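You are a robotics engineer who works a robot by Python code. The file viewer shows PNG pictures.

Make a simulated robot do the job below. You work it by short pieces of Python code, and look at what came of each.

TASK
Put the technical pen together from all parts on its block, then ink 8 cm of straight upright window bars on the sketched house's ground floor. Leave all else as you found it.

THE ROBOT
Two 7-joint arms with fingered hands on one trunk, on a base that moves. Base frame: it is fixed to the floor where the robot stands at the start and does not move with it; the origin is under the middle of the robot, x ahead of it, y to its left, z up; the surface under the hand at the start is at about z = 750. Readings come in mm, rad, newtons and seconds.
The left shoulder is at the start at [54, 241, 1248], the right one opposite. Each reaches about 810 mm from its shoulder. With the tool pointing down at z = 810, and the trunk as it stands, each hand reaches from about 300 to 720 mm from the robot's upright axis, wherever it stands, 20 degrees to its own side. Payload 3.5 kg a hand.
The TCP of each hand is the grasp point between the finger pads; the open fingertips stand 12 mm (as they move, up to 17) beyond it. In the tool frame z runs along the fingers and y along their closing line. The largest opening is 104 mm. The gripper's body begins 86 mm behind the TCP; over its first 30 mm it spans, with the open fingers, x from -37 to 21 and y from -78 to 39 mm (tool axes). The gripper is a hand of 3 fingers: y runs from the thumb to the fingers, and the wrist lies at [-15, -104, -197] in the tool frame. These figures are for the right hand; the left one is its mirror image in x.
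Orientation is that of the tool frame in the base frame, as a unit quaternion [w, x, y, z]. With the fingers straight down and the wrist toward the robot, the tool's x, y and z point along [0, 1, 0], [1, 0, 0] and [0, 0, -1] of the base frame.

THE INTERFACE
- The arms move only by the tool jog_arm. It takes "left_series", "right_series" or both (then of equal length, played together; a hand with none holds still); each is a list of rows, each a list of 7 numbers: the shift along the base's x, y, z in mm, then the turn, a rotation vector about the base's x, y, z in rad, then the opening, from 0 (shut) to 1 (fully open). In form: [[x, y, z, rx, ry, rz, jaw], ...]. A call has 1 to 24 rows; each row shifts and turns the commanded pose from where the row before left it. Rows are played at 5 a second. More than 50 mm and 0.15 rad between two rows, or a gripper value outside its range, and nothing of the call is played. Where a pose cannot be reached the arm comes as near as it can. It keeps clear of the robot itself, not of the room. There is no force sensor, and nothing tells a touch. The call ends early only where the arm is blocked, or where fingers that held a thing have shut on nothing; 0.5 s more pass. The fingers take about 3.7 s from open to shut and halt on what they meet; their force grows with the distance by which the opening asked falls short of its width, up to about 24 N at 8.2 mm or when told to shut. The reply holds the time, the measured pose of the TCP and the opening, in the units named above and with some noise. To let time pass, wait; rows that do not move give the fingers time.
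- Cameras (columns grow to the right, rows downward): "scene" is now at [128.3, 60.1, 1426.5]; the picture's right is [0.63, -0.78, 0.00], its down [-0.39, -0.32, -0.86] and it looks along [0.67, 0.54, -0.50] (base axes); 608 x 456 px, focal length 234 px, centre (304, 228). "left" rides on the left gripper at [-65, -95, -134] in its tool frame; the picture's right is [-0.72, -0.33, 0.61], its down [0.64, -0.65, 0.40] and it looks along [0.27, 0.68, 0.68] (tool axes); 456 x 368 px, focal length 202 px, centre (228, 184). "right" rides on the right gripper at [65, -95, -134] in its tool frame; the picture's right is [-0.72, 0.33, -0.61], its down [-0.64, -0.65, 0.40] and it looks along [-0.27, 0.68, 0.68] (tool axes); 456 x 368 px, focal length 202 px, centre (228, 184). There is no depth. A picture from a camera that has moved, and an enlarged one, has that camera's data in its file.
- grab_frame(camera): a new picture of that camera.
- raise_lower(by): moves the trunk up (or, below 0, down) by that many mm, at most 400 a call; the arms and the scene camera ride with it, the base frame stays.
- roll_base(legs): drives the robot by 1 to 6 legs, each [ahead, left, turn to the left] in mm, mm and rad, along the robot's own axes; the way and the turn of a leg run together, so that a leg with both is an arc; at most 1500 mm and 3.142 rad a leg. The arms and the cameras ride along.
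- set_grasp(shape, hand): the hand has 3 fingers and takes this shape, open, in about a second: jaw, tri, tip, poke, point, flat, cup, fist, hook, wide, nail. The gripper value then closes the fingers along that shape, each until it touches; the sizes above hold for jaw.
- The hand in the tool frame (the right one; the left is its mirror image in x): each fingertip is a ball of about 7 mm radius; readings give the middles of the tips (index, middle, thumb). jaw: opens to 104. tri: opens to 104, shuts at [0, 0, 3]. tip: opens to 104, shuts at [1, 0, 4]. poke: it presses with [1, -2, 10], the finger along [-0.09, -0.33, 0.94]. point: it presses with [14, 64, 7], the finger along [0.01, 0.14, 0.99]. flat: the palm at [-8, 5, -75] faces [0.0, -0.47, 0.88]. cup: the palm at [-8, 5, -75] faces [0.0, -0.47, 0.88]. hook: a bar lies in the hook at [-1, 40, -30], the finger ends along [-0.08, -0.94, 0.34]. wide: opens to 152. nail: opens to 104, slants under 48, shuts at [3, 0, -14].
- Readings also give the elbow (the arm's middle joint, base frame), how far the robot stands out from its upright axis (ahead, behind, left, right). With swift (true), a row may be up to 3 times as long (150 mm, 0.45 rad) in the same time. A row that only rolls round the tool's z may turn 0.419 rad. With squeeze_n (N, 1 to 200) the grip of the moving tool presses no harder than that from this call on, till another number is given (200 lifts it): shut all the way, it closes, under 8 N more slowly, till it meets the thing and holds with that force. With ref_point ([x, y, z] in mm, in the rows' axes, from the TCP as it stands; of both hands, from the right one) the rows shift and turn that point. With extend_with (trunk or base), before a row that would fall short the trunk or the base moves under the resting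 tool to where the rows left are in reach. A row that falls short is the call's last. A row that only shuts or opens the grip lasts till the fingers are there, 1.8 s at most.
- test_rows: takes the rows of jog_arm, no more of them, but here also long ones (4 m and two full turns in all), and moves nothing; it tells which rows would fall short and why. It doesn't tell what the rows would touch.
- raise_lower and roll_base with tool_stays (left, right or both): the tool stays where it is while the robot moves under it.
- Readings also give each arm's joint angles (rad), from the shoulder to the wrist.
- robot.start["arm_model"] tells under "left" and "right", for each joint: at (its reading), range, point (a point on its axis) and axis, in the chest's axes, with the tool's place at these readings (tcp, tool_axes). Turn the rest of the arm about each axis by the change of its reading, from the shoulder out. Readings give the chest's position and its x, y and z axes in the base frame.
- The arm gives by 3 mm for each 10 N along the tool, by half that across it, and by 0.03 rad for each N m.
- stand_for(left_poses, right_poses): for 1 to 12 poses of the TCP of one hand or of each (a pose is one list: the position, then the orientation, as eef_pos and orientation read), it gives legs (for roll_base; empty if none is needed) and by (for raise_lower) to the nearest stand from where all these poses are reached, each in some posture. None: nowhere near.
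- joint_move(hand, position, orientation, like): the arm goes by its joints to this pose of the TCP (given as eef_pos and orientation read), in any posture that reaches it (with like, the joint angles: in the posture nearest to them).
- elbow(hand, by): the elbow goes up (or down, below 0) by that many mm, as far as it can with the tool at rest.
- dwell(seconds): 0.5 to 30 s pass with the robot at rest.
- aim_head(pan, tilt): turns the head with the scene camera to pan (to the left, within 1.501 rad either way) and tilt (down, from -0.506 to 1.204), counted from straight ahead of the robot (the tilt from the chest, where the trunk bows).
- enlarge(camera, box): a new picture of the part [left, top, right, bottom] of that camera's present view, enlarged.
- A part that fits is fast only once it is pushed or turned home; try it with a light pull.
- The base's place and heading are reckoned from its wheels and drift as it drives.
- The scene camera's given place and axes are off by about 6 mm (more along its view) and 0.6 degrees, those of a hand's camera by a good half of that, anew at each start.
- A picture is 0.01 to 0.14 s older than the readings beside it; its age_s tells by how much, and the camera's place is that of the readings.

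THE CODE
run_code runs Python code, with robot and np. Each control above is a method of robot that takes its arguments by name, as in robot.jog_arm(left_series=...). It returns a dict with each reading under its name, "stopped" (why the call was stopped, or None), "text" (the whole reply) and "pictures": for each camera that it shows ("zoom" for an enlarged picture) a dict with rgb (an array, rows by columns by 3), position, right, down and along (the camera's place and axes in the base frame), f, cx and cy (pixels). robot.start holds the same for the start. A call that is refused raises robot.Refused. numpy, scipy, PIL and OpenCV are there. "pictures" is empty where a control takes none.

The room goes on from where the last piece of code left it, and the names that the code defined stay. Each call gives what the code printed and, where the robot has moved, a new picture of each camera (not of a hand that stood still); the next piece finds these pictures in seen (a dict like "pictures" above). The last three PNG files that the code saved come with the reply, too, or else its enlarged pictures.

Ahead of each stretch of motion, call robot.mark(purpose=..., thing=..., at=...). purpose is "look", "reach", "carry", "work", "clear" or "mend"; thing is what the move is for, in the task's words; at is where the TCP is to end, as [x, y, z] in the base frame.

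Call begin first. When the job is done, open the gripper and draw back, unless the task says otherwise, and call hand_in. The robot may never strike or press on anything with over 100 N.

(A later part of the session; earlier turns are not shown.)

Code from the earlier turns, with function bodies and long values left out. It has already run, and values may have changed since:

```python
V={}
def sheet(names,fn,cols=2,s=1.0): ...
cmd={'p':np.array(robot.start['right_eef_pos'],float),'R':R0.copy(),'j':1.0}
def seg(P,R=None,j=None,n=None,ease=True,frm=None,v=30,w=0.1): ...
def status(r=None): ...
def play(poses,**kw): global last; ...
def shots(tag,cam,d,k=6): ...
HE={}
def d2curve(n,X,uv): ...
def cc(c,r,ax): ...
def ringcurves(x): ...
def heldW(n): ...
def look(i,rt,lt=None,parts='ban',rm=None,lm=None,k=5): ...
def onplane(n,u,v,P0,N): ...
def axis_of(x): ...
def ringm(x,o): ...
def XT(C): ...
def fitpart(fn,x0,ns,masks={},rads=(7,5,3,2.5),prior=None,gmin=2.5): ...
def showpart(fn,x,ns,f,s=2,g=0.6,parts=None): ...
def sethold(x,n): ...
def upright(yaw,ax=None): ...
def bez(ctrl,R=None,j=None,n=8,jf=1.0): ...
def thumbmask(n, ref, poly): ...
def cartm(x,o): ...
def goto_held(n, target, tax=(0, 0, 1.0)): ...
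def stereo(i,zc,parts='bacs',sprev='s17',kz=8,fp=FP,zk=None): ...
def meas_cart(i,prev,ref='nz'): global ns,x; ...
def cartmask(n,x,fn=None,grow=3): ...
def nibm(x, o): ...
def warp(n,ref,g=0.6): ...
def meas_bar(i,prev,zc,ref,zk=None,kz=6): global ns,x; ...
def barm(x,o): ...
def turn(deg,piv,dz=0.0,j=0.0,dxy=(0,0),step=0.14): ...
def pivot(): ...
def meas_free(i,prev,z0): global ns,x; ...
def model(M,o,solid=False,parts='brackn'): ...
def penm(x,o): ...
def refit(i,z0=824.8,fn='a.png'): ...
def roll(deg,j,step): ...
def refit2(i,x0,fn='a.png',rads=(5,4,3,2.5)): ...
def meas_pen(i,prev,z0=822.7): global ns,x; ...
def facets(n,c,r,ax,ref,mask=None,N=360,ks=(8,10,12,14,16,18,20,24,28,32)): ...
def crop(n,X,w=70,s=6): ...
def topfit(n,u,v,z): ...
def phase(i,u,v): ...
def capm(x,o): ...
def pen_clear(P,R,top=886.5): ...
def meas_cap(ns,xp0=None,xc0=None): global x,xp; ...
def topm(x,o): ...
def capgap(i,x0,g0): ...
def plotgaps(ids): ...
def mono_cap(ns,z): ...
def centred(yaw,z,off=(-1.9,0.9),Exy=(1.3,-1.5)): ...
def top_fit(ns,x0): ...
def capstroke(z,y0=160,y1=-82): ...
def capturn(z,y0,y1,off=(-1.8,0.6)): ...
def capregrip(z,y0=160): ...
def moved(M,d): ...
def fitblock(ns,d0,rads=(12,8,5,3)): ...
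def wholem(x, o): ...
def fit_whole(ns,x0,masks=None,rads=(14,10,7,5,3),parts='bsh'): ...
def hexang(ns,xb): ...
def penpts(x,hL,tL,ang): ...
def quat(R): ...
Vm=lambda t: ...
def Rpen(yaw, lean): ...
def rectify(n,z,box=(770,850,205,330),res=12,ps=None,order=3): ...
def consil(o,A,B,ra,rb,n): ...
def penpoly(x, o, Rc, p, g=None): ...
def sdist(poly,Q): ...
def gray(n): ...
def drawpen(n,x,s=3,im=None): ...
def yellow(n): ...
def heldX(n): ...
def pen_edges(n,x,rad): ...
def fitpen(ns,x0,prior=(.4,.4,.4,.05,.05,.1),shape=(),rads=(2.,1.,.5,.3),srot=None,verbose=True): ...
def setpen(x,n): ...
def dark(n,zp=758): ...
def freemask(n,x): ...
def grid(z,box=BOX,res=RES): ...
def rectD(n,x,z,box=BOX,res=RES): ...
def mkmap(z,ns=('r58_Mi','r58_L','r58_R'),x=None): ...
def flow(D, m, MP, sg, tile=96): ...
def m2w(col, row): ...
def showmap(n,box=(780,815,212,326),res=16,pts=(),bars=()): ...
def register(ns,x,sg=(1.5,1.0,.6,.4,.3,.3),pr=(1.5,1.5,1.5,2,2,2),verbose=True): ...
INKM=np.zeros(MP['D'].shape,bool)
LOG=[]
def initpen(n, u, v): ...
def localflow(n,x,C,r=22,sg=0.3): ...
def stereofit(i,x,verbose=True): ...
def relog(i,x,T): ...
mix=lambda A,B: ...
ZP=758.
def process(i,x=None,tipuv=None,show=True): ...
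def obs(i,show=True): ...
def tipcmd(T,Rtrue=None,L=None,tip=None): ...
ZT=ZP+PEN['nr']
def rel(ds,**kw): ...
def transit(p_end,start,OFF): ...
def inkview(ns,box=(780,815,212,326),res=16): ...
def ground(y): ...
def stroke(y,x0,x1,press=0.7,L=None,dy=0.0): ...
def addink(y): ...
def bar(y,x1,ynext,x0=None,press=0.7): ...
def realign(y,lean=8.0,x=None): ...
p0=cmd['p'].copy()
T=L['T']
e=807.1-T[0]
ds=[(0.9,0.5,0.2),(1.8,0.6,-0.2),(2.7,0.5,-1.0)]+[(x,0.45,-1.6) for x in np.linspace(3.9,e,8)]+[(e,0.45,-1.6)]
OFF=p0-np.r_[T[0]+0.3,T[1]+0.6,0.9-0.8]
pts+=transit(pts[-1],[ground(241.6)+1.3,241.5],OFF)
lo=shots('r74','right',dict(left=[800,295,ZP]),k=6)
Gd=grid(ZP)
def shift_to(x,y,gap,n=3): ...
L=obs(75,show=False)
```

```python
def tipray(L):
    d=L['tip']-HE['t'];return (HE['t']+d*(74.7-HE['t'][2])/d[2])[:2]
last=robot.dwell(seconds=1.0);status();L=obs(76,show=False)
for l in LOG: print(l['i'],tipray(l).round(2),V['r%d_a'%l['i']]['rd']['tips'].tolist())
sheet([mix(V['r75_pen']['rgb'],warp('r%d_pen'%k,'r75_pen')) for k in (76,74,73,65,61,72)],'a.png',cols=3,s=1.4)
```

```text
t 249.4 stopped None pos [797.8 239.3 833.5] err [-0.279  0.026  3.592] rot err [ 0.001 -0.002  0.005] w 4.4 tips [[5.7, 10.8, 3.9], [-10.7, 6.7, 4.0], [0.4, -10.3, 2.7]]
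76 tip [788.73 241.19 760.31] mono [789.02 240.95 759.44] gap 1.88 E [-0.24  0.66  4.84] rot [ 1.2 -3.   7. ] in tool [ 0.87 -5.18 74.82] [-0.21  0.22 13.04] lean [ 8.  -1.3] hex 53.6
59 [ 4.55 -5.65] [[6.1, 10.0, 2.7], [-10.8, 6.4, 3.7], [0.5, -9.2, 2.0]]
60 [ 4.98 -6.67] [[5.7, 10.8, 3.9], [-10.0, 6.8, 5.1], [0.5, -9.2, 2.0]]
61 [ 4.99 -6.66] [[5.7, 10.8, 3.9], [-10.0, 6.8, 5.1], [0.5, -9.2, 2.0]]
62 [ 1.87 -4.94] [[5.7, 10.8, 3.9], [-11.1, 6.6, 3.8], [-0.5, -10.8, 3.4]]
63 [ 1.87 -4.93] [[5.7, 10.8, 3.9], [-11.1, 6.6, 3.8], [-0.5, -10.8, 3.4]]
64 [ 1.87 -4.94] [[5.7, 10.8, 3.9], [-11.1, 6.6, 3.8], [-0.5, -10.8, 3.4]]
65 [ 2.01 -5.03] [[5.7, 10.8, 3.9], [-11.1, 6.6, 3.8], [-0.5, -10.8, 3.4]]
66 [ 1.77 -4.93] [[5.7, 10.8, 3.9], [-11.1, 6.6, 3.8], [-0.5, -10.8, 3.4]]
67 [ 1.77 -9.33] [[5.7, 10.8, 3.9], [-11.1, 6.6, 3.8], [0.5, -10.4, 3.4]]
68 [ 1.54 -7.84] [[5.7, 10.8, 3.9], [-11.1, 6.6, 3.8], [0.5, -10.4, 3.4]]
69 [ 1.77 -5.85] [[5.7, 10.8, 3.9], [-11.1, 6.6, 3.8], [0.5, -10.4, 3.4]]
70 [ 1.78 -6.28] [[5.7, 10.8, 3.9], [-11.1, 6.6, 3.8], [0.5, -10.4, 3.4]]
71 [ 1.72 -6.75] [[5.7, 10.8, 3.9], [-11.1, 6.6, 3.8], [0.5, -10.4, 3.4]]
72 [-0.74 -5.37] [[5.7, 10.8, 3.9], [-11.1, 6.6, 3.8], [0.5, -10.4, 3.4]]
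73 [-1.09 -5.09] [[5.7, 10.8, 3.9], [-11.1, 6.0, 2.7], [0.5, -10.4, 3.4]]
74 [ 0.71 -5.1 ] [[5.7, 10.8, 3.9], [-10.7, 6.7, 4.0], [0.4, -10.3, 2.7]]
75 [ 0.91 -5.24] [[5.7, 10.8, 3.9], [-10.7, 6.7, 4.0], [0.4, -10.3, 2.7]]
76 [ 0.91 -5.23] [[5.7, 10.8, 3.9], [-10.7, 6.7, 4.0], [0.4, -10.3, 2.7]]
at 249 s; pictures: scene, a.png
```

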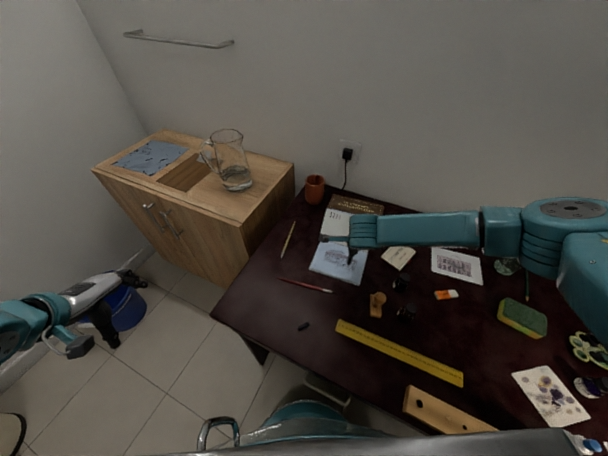

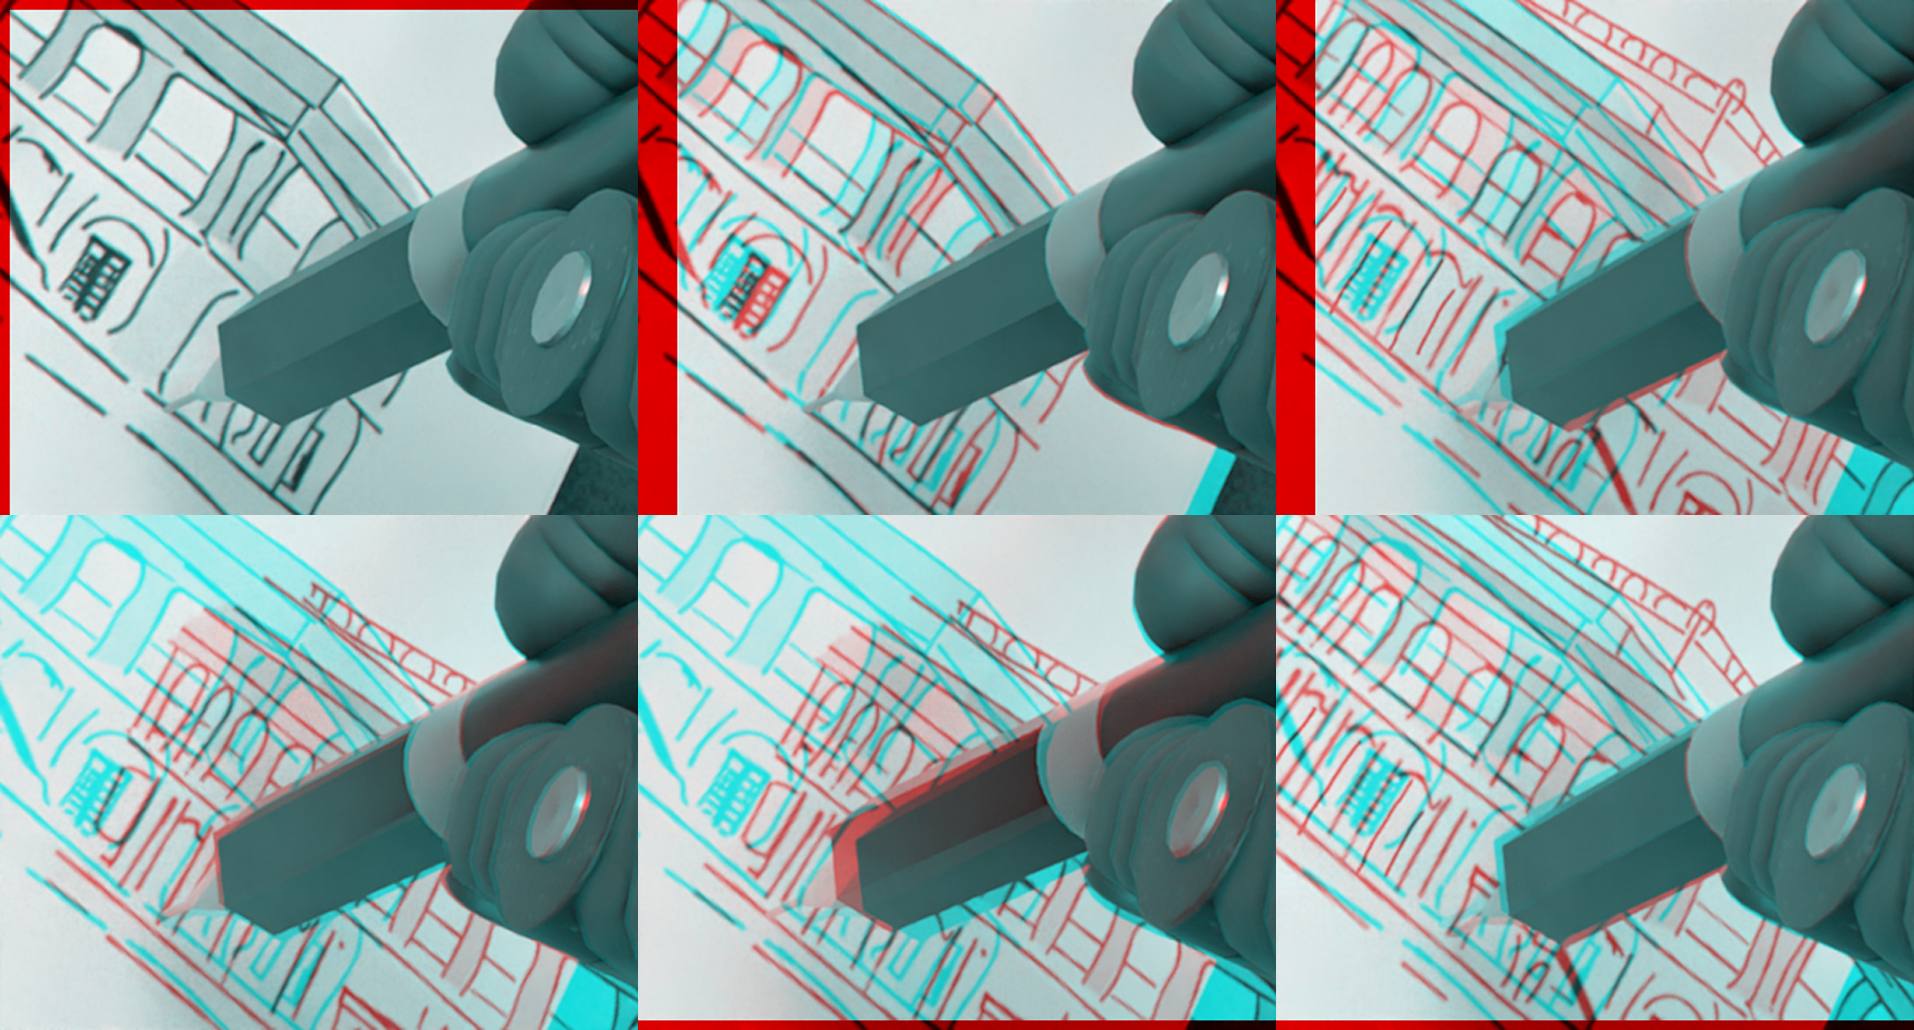

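```python
def fastbar(y,xl,e,nxt,press=0.75,gap=None):
    T=LOG[-1]['T'];gap=(T[2]-ZT if gap is None else gap)-0.25;OFF=cmd['p']-np.r_[T[:2],gap];a=xl+1.3
    pts=[np.array([(T[0]+xl)/2,(T[1]+3*y)/4,gap*0.4]),np.array([xl-0.1,y,-0.2])]+[np.array([a+(e-a)*f,y,-press]) for f in (0,0.28,0.58,0.87,1.0)]
    pts=[p+OFF for p in pts]
    if nxt is not None: pts+=transit(pts[-1],nxt,OFF)
    else: pts+=[pts[-1]+[0,0,1.2],pts[-1]+[-0.3,0,3.5],pts[-1]+[-2,-2,8],pts[-1]+[-5,-5,13],pts[-1]+[-7,-7,16]]
    robot.mark(purpose="work",thing="window bars on the ground floor",at=[float(v) for v in pts[-1]+HE['e']])
    play([(p,cmd['R'],0.0) for p in pts]);addink(y)
fastbar(241.6,791.3,805.6,[791.0,238.4],gap=1.8)
L=obs(77,show=False);print(tipray(L));sheet(inkview(['r77_pen','r77_tip'],(782,812,220,260),24),'b.png')
```

```text
t 252.6 stopped None pos [798.8 235.4 833.9] err [ 0.254 -1.081  4.242] rot err [ 0.    -0.003  0.005] w 3.8 tips [[5.7, 10.8, 3.9], [-10.7, 6.7, 4.0], [0.4, -10.3, 2.7]]
77 tip [791.51 237.2  760.26] mono [791.92 236.85 758.99] gap 1.82 E [ 0.26 -0.5   5.53] rot [ 0.8 -3.2  6.6] in tool [ 0.86 -3.36 75.22] [-0.22  0.54 13.32] lean [ 6.6 -1.3] hex 56.4
[ 1.025 -3.577]
at 253 s; pictures: scene, right, b.png
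```

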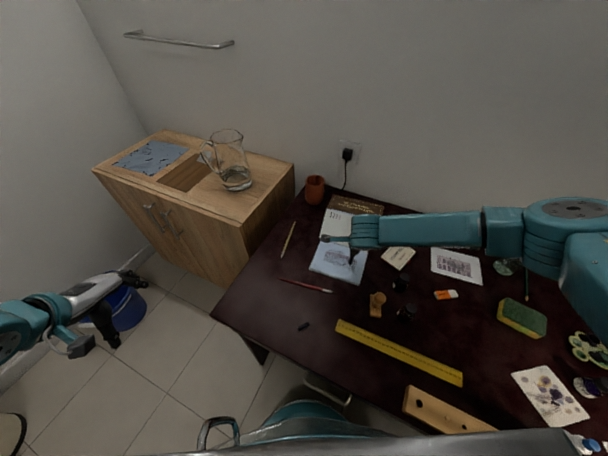

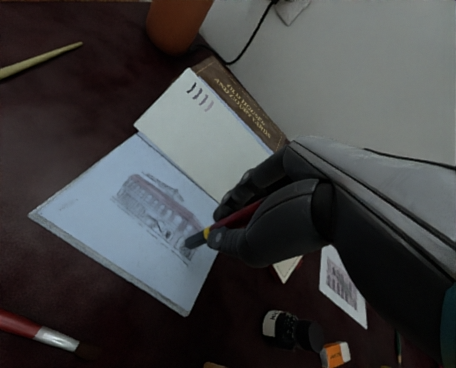

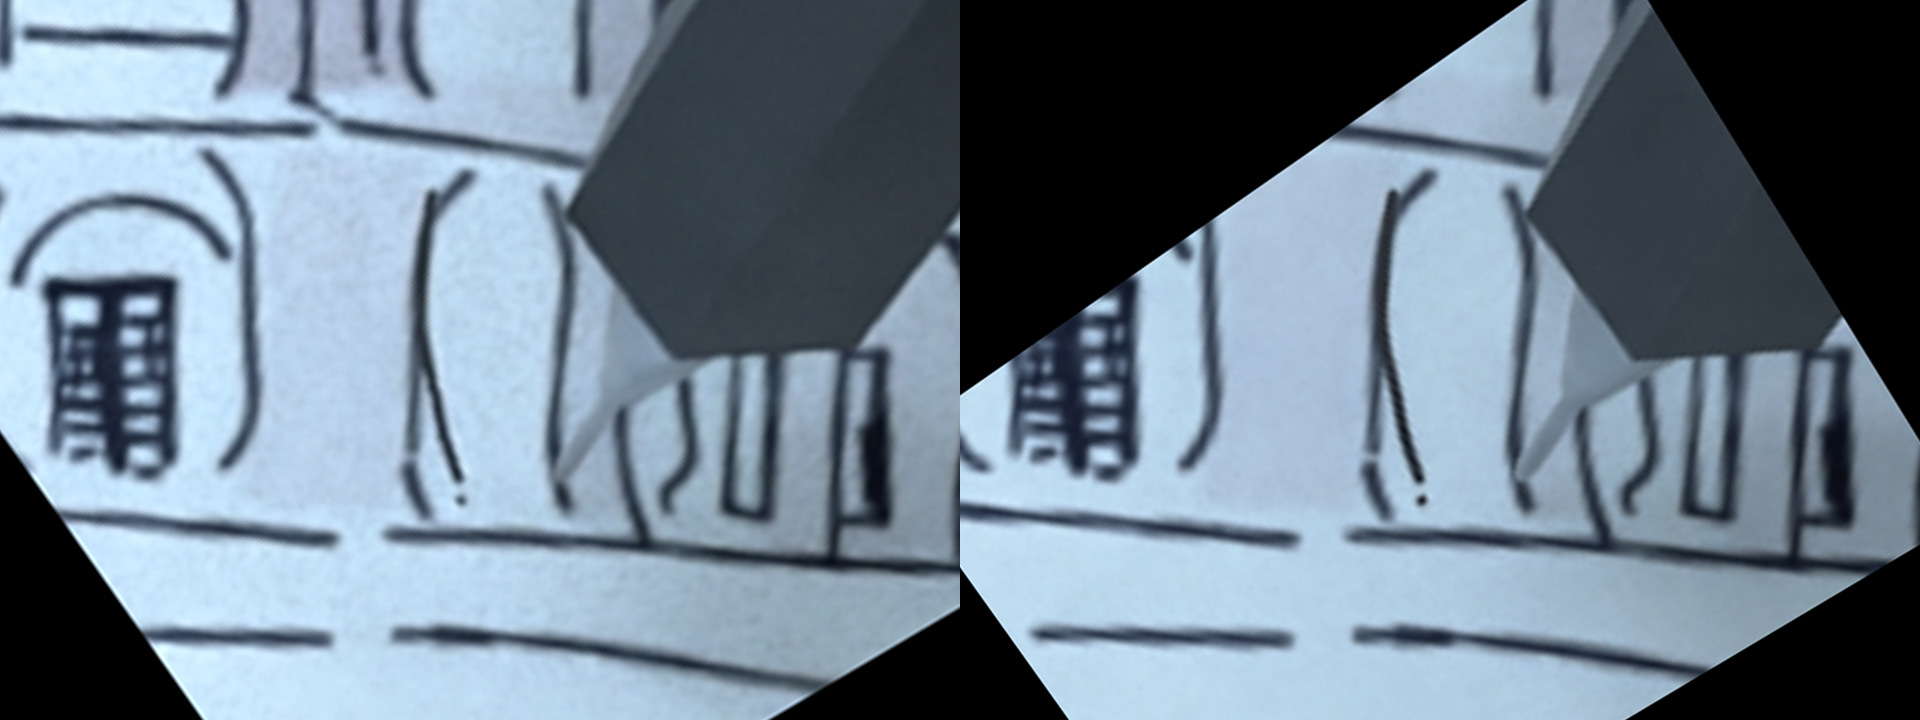

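```python
def realign(y,lean=8.0,x=None,h=2.1):
    RW=Rpen(0,lean);x=ground(y)-1.2 if x is None else x
    Pa,Ra=tipcmd([x-2.6,y,ZT+h+1.2],RW);Pb,_=tipcmd([x-1.3,y,ZT+h+0.6],RW);Pc,_=tipcmd([x,y,ZT+h],RW)
    return seg(Pa,Ra,0.0,n=3)+[(Pb,Ra,0.0),(Pc,Ra,0.0)]
play(realign(238.4));L=obs(78,show=False);print(tipray(L))
sheet([drawpen('r78_tip',L['x'],2),drawpen('s78_pen',L['x'],1.5)],'a.png')
```

```text
t 253.9 stopped None pos [799.6 238.7 833.4] err [ 2.557 -0.655  3.657] rot err [ 0.004 -0.006  0.007] w 4.3 tips [[5.7, 10.8, 3.9], [-10.7, 6.7, 4.0], [0.3, -10.2, 3.3]]
78 tip [787.99 240.15 760.03] mono [788.42 239.74 758.67] gap 1.60 E [0.65 0.59 4.45] rot [ 7.5 -9.4  7.1] in tool [ 1.01 -4.45 74.65] [-0.2   0.21 12.81] lean [ 8.3 -0.5] hex 55.2
[ 0.998 -4.427]
at 254 s; pictures: scene, right, a.png
```

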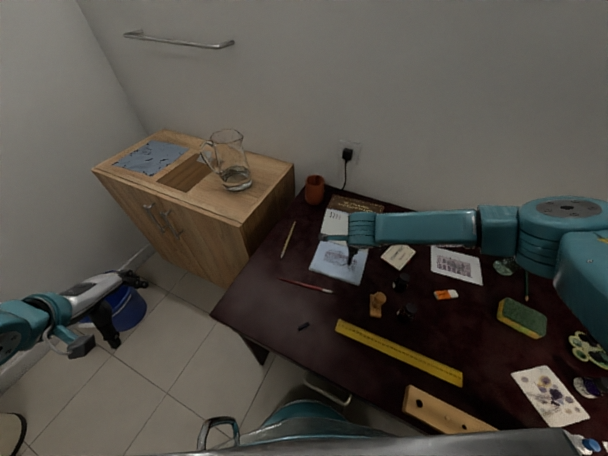

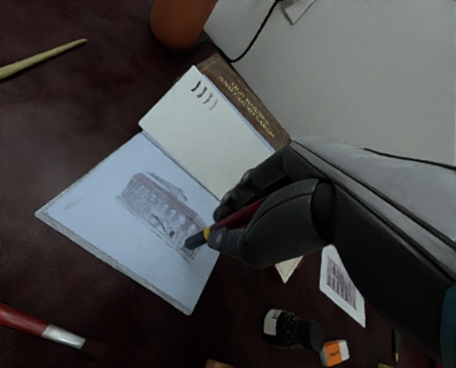

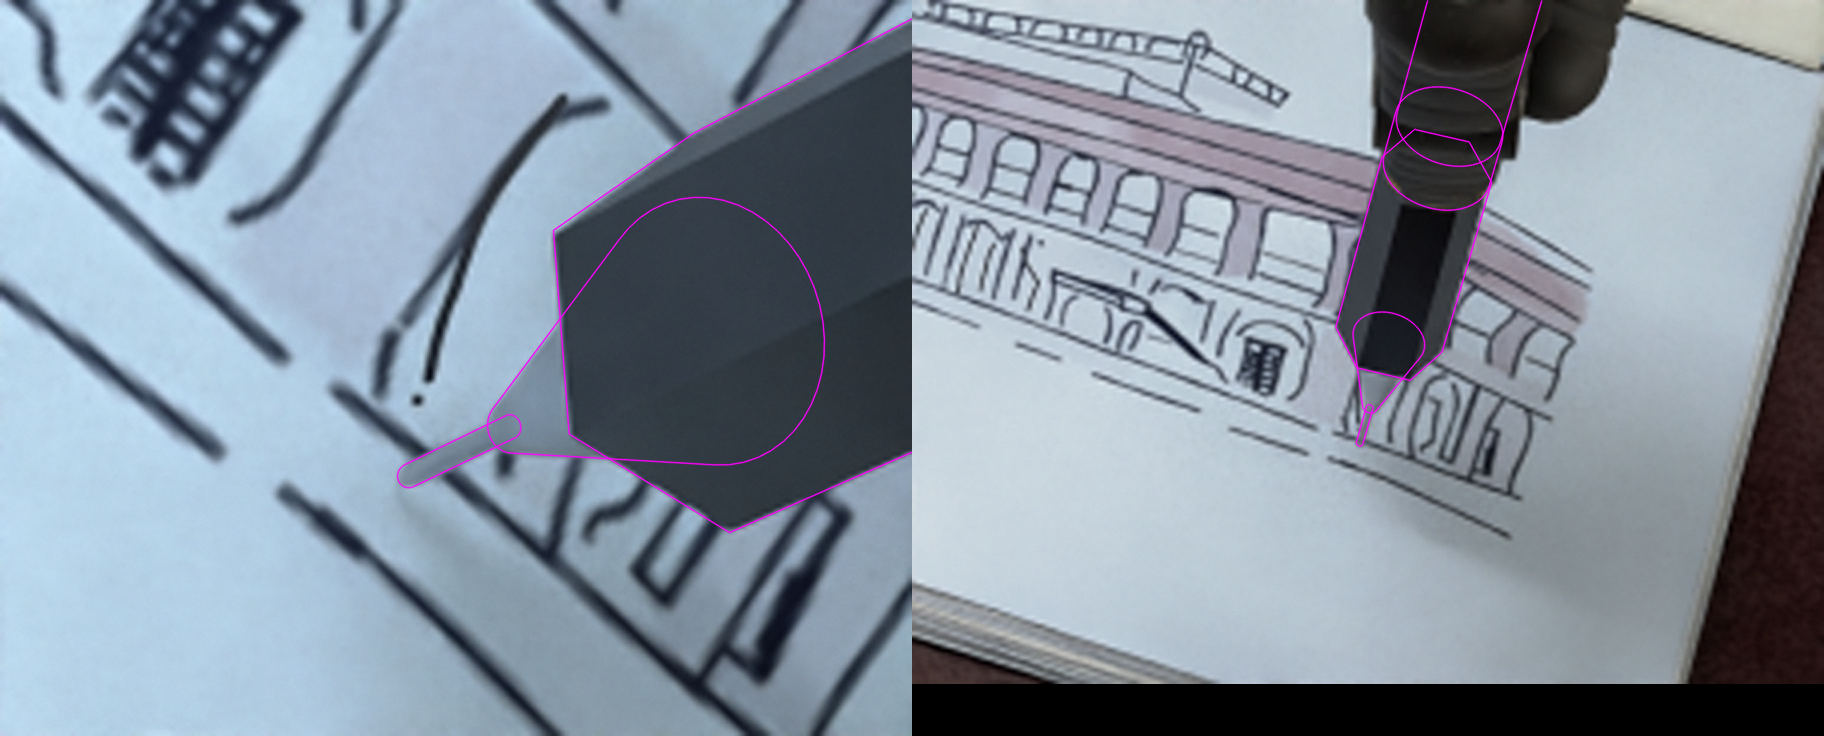

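```python
rel([(0.3,-0.7,0),(0.8,-1.15,-0.1)]);L=obs(79,show=False);print(tipray(L))
sheet([drawpen('r79_tip',L['x'],2),drawpen('s79_pen',L['x'],1.5)],'a.png')
```

```text
t 254.6 stopped None pos [797.4 238.3 832.4] err [-0.443  0.095  2.757] rot err [ 0.007 -0.009  0.007] w 4.3 tips [[5.7, 10.8, 3.9], [-10.7, 6.7, 4.0], [0.3, -10.2, 3.3]]
79 tip [787.22 238.99 759.94] mono [787.62 238.6  758.62] gap 1.51 E [-0.89  0.52  4.53] rot [ 8.3 -9.5  6.8] in tool [ 1.02 -4.49 74.73] [-0.24  0.27 12.9 ] lean [ 8.4 -0.6] hex 55.0
[ 1.023 -4.498]
at 255 s; pictures: scene, a.png
```

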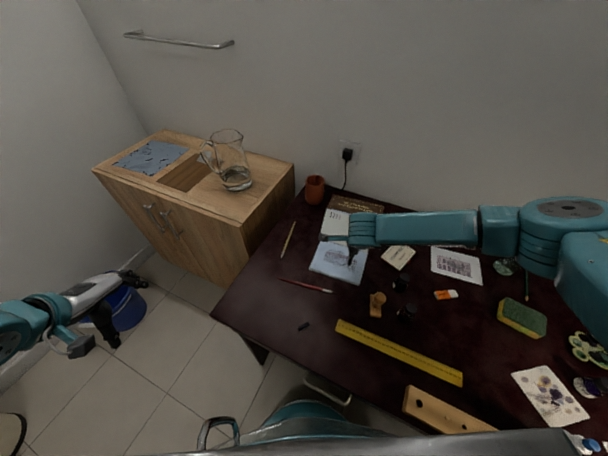

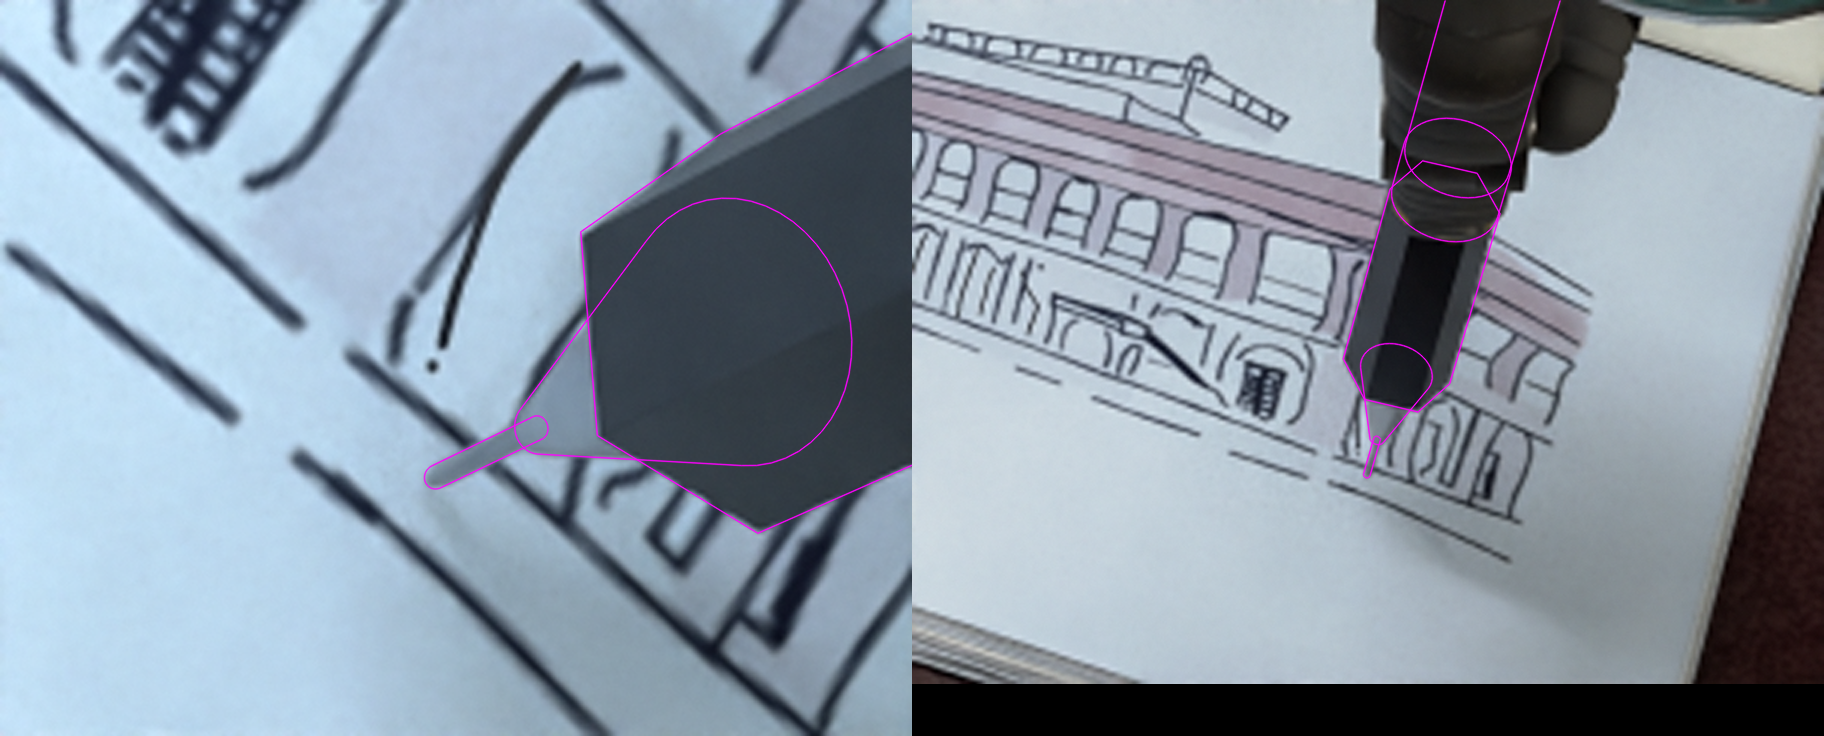

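```python
def slowbar(y,xl,e,nxt,press=0.75,z1=-0.2,dy=0.0):
    T=LOG[-1]['T'];gap=T[2]-ZT-0.25;OFF=cmd['p']-np.r_[T[:2],gap];a=xl+1.2;n=int(np.ceil((e-a)/1.6))
    pts=[np.array([T[0]+(xl-T[0])*.28,(T[1]+y)/2,gap*0.75]),np.array([T[0]+(xl-T[0])*.62,y,gap*0.35]),np.array([xl,y,z1])]+[np.array([a+(e-a)*f,y+dy*f,-press]) for f in np.linspace(0,1,n+1)]
    pts=[p+OFF for p in pts+[pts[-1]]]
    if nxt is not None: pts+=transit(pts[-1],nxt,OFF-[0,0,press-0.75])
    else: pts+=[pts[-1]+[0,0,1.2],pts[-1]+[-0.3,0,3.5],pts[-1]+[-2,-2,8],pts[-1]+[-5,-5,13],pts[-1]+[-7,-7,16]]
    robot.mark(purpose="work",thing="window bars on the ground floor",at=[float(v) for v in pts[-1]+HE['e']])
    play([(p,cmd['R'],0.0) for p in pts]);addink(y)
slowbar(239.0,790.6,805.5,[789.6,232.9],press=1.05,z1=-0.4)
L=obs(80,show=False);print(tipray(L));sheet(inkview(['r80_pen','r80_tip'],(782,812,215,255),24),'b.png')
```

```text
t 259.2 stopped None pos [797.3 232.  832.1] err [-1.123 -0.118  2.715] rot err [0.005 0.001 0.004] w 4.4 tips [[5.7, 10.8, 3.9], [-10.7, 6.7, 4.0], [0.3, -10.2, 3.3]]
80 tip [786.36 232.9  759.67] mono [786.57 232.7  758.96] gap 1.24 E [-1.52  0.66  4.49] rot [ 5.8 -2.8  6.6] in tool [ 1.07 -4.79 74.79] [-0.27  0.33 12.99] lean [ 9.1 -0.5] hex 54.6
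[ 1.095 -4.824]
at 259 s; pictures: scene, right, b.png
```

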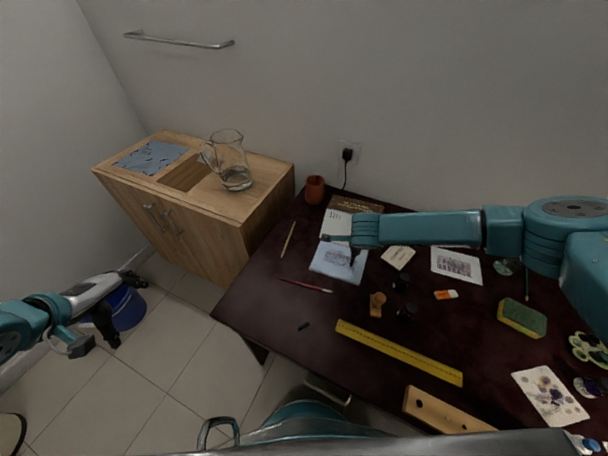

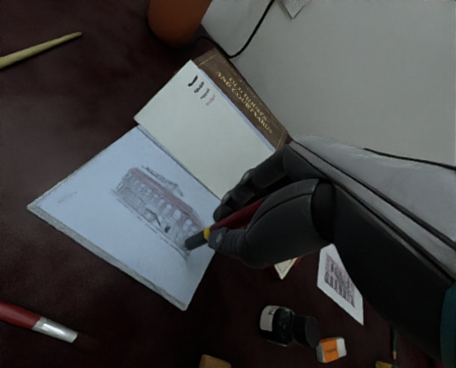

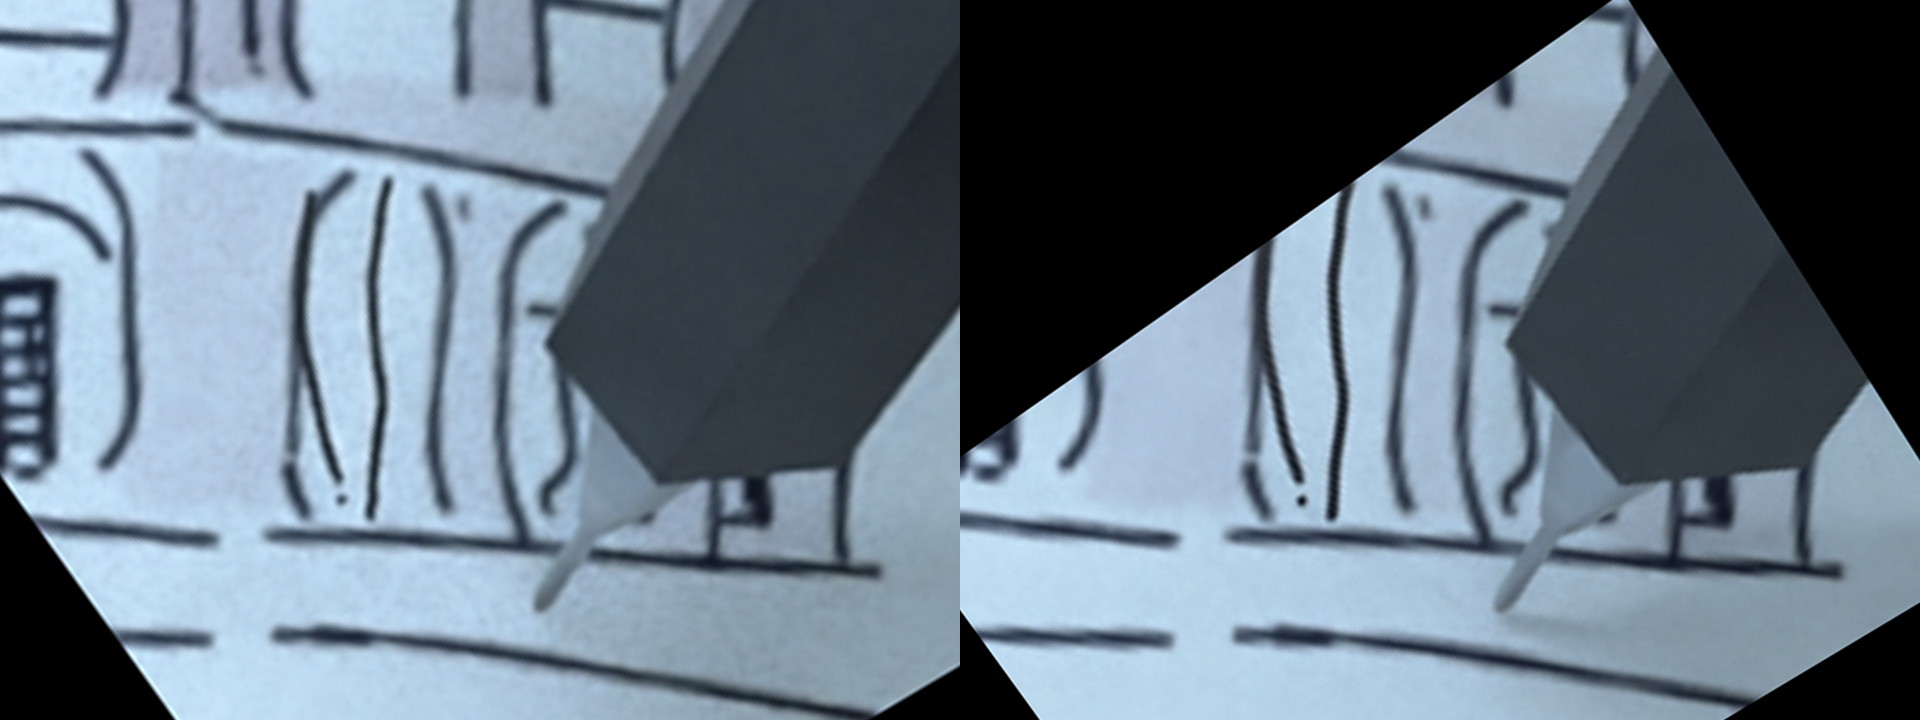

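```python
slowbar(232.15,788.85,802.55,[790.2,251.2],press=1.05,z1=-0.4,dy=0.35)
L=obs(81,show=False);print(tipray(L));sheet(inkview(['r81_pen','s81_pen'],(782,812,220,260),24),'b.png')
```

```text
t 263.8 stopped None pos [800.2 250.7 834.5] err [-0.261  0.286  5.102] rot err [0.007 0.002 0.004] w 3.6 tips [[5.7, 10.8, 3.9], [-12.0, 6.2, 4.8], [0.3, -10.2, 3.3]]
81 tip [788.57 254.22 760.89] mono [788.9  253.91 759.78] gap 2.45 E [-0.55  0.93  5.56] rot [ 6.4 -2.6  6.4] in tool [ 3.77 -5.58 74.68] [-0.    0.3  13.05] lean [ 9.9 -2.8] hex 54.7
[ 3.76  -5.572]
at 264 s; pictures: scene, right, b.png
```

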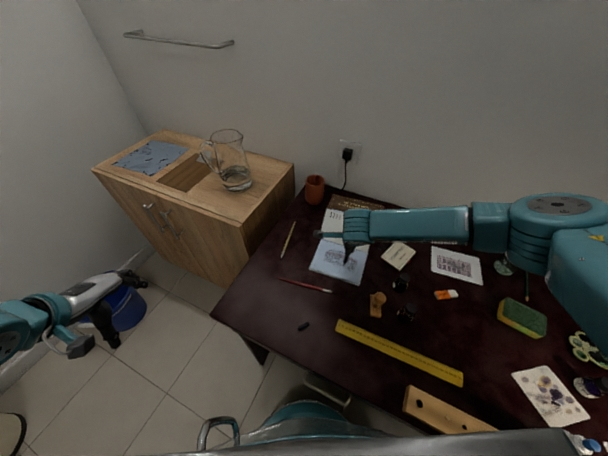

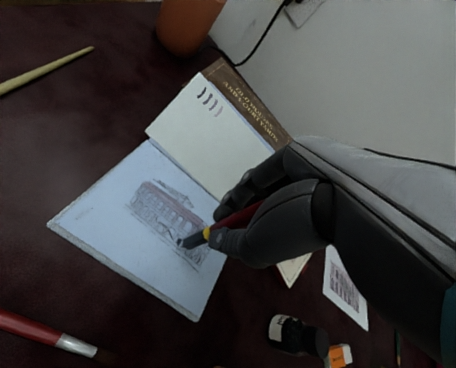

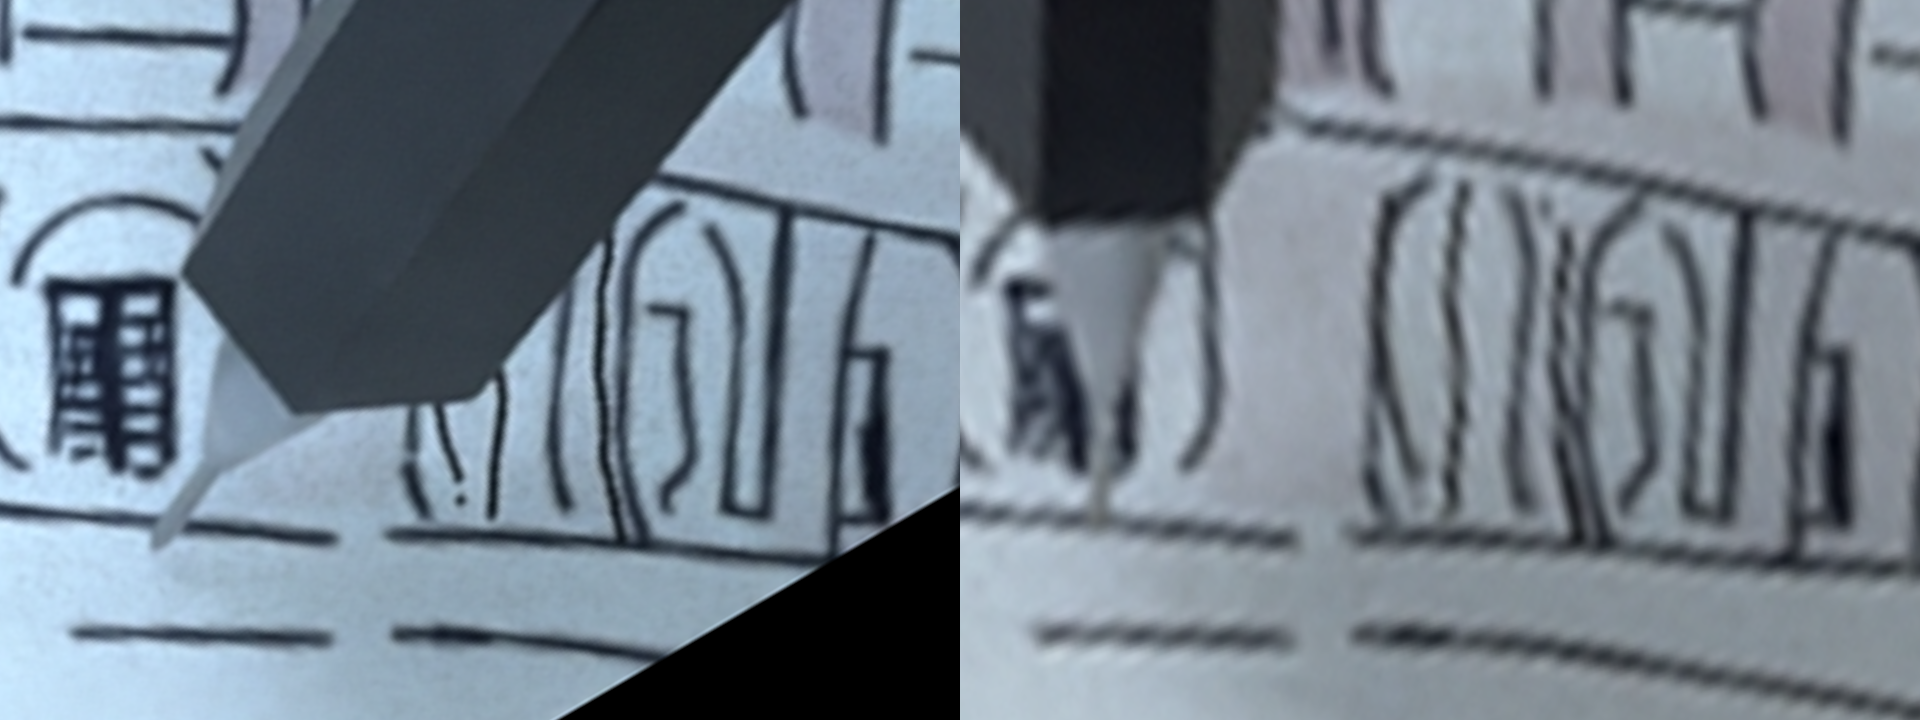

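```python
addink(234.7)
play(realign(251.2,h=2.3,x=ground(251.2)-2.2));L=obs(82,show=False);print(tipray(L))
sheet([drawpen('r82_tip',L['x'],2),drawpen('s82_pen',L['x'],1.5)],'a.png')
```

```text
t 265.2 stopped None pos [797.4 251.3 834.3] err [0.142 0.23  4.675] rot err [ 0.001 -0.004  0.004] w 3.6 tips [[5.7, 10.8, 3.9], [-11.4, 6.1, 3.5], [0.3, -10.2, 3.3]]
82 tip [789.66 247.65 759.5 ] mono [789.78 247.53 759.1 ] gap 1.07 E [-0.72  0.07  4.86] rot [ 4.8 -6.6  4. ] in tool [ 1.21 -3.81 75.27] [-0.52  0.68 13.43] lean [6.5 2. ] hex 54.6
[ 1.385 -4.05 ]
at 265 s; pictures: scene, right, a.png
```

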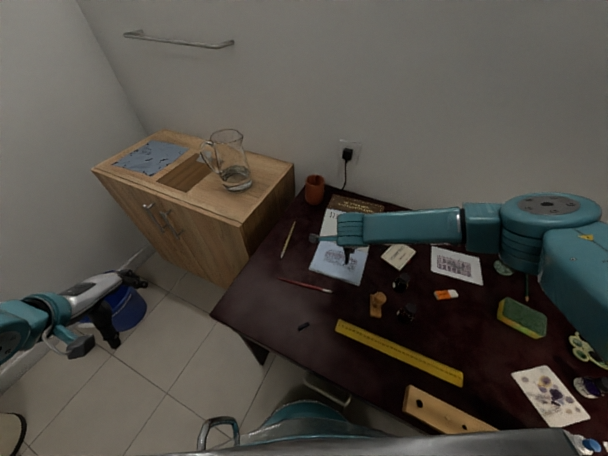

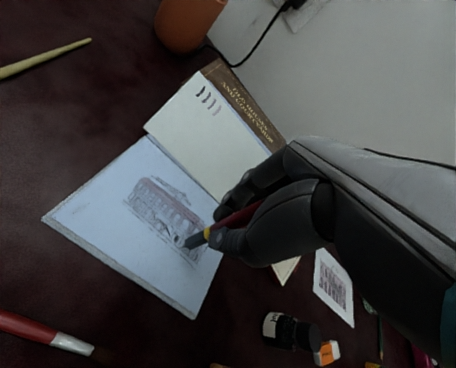

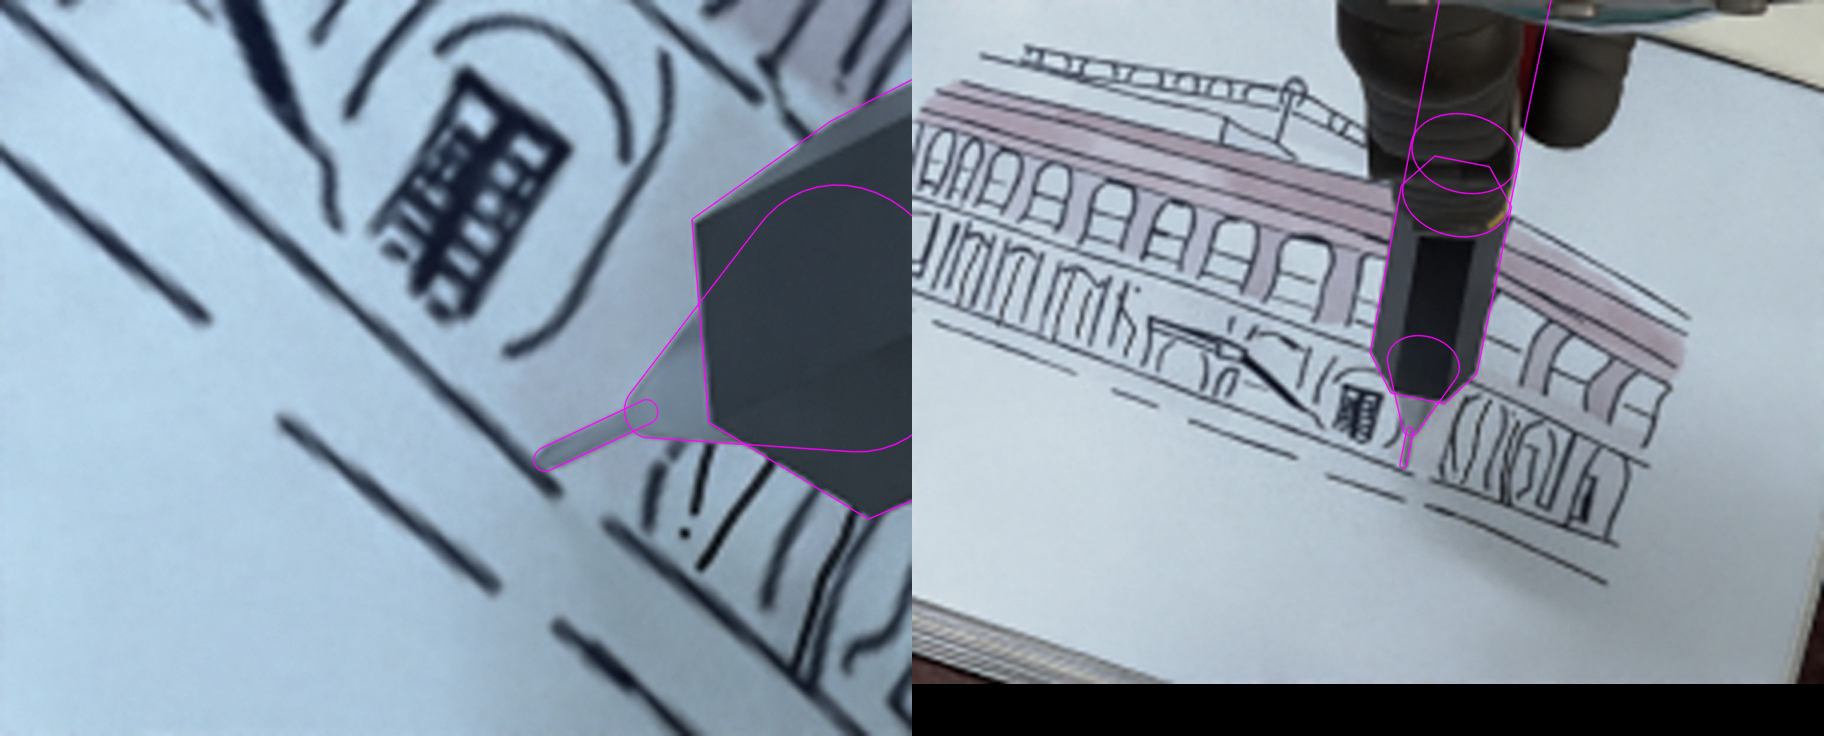

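```python
play(realign(251.0,lean=7.5,h=2.2,x=ground(251.2)-2.0));L=obs(83,show=False);print(tipray(L))
sheet([drawpen('r83_tip',L['x'],2),drawpen('s83_pen',L['x'],1.5)],'a.png')
```

```text
t 266.6 stopped None pos [796.6 251.  835.5] err [-0.309 -0.818  4.804] rot err [ 0.004 -0.003  0.002] w 2.8 tips [[5.7, 10.8, 3.9], [-11.4, 6.1, 3.5], [0.3, -10.2, 3.3]]
83 tip [787.77 250.62 761.32] mono [787.99 250.41 760.66] gap 2.88 E [-1.41  0.12  5.54] rot [ 4.7 -3.6  2.7] in tool [ 0.77 -3.11 75.26] [-0.54  0.73 13.36] lean [7.1 0.4] hex 54.6
[ 0.946 -3.341]
at 267 s; pictures: scene, a.png
```

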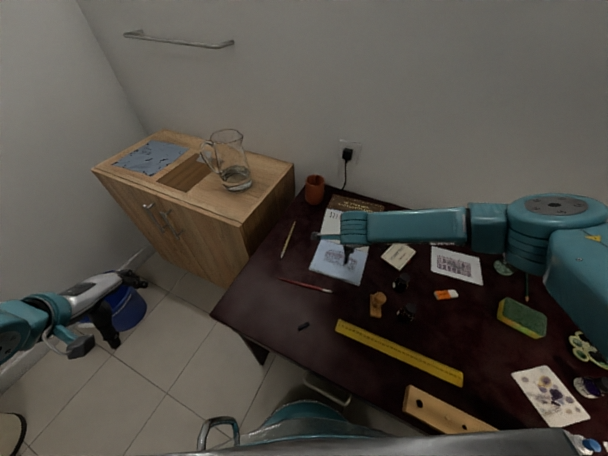

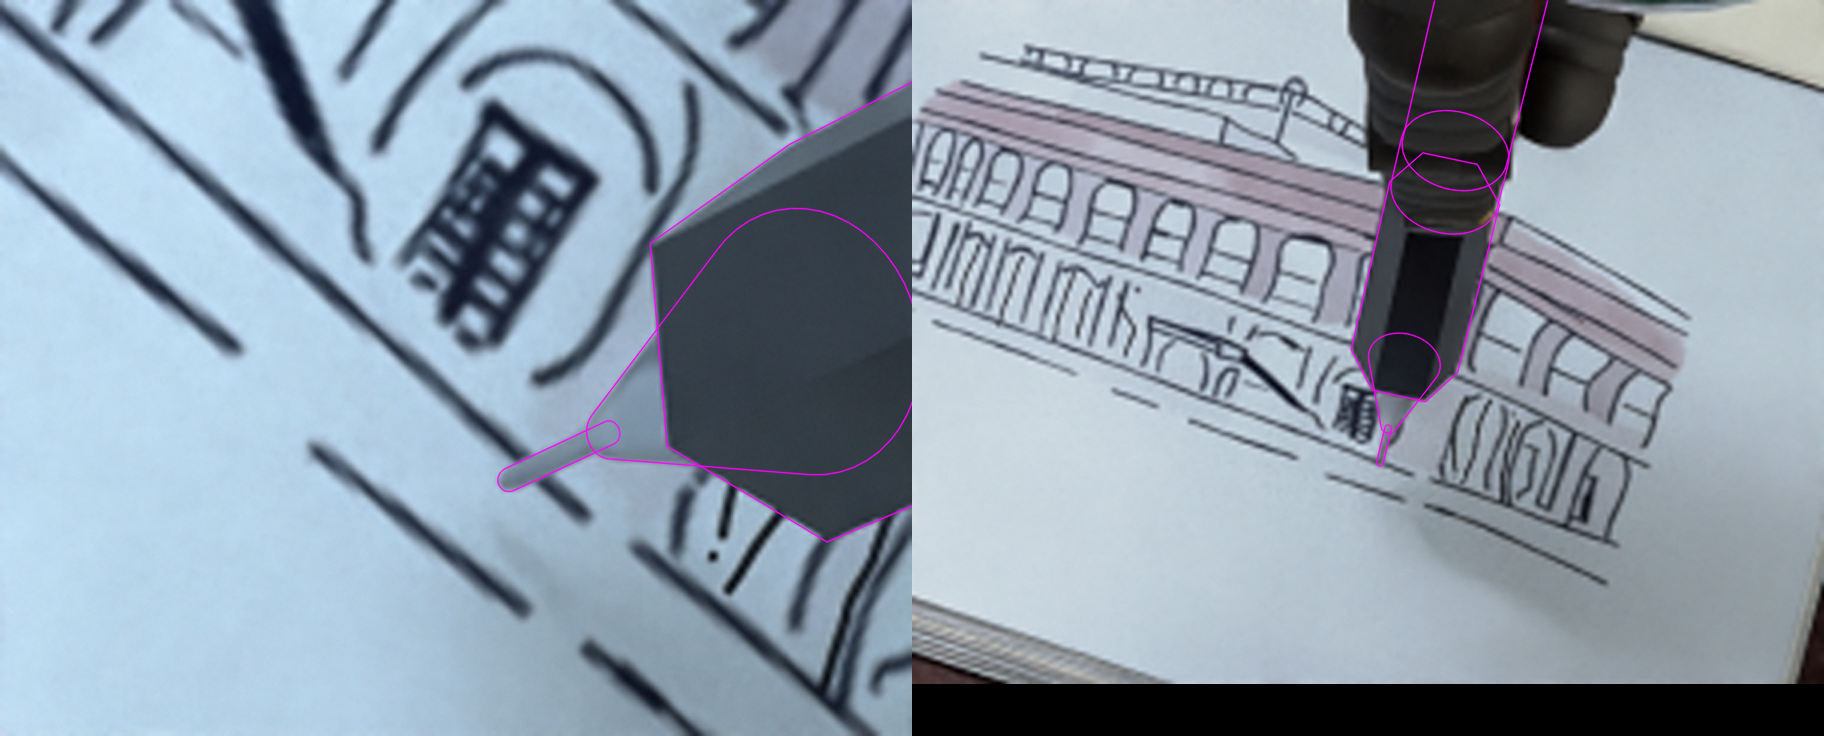

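```python
rel([(0.2,0.1,-0.4),(0.5,0.2,-0.8),(0.8,0.2,-1.1)]);L=obs(84,show=False);print(tipray(L))
last=robot.dwell(seconds=1.0);L=obs(85,show=False);print(tipray(L))
sheet([drawpen('r85_tip',L['x'],2),drawpen('s85_pen',L['x'],1.5)],'a.png')
```

```text
t 267.3 stopped None pos [798.  251.8 833. ] err [ 0.291 -0.218  3.404] rot err [ 0.004 -0.003  0.002] w 2.8 tips [[5.7, 10.8, 3.9], [-11.4, 6.1, 3.5], [0.3, -10.2, 3.3]]
84 tip [789.39 251.   759.91] mono [789.62 250.77 759.2 ] gap 1.48 E [-0.64  0.36  5.4 ] rot [ 4.1 -3.6  2.7] in tool [ 0.76 -3.06 75.42] [-0.61  0.82 13.53] lean [7.1 0.4] hex 54.6
[ 0.989 -3.368]
85 tip [789.24 251.03 759.95] mono [789.43 250.86 759.4 ] gap 1.51 E [-0.76  0.38  5.45] rot [ 4.4 -3.6  2.8] in tool [ 0.76 -3.07 75.44] [-0.63  0.86 13.56] lean [7.2 0.3] hex 54.5
[ 0.99  -3.389]
at 268 s; pictures: scene, a.png
```

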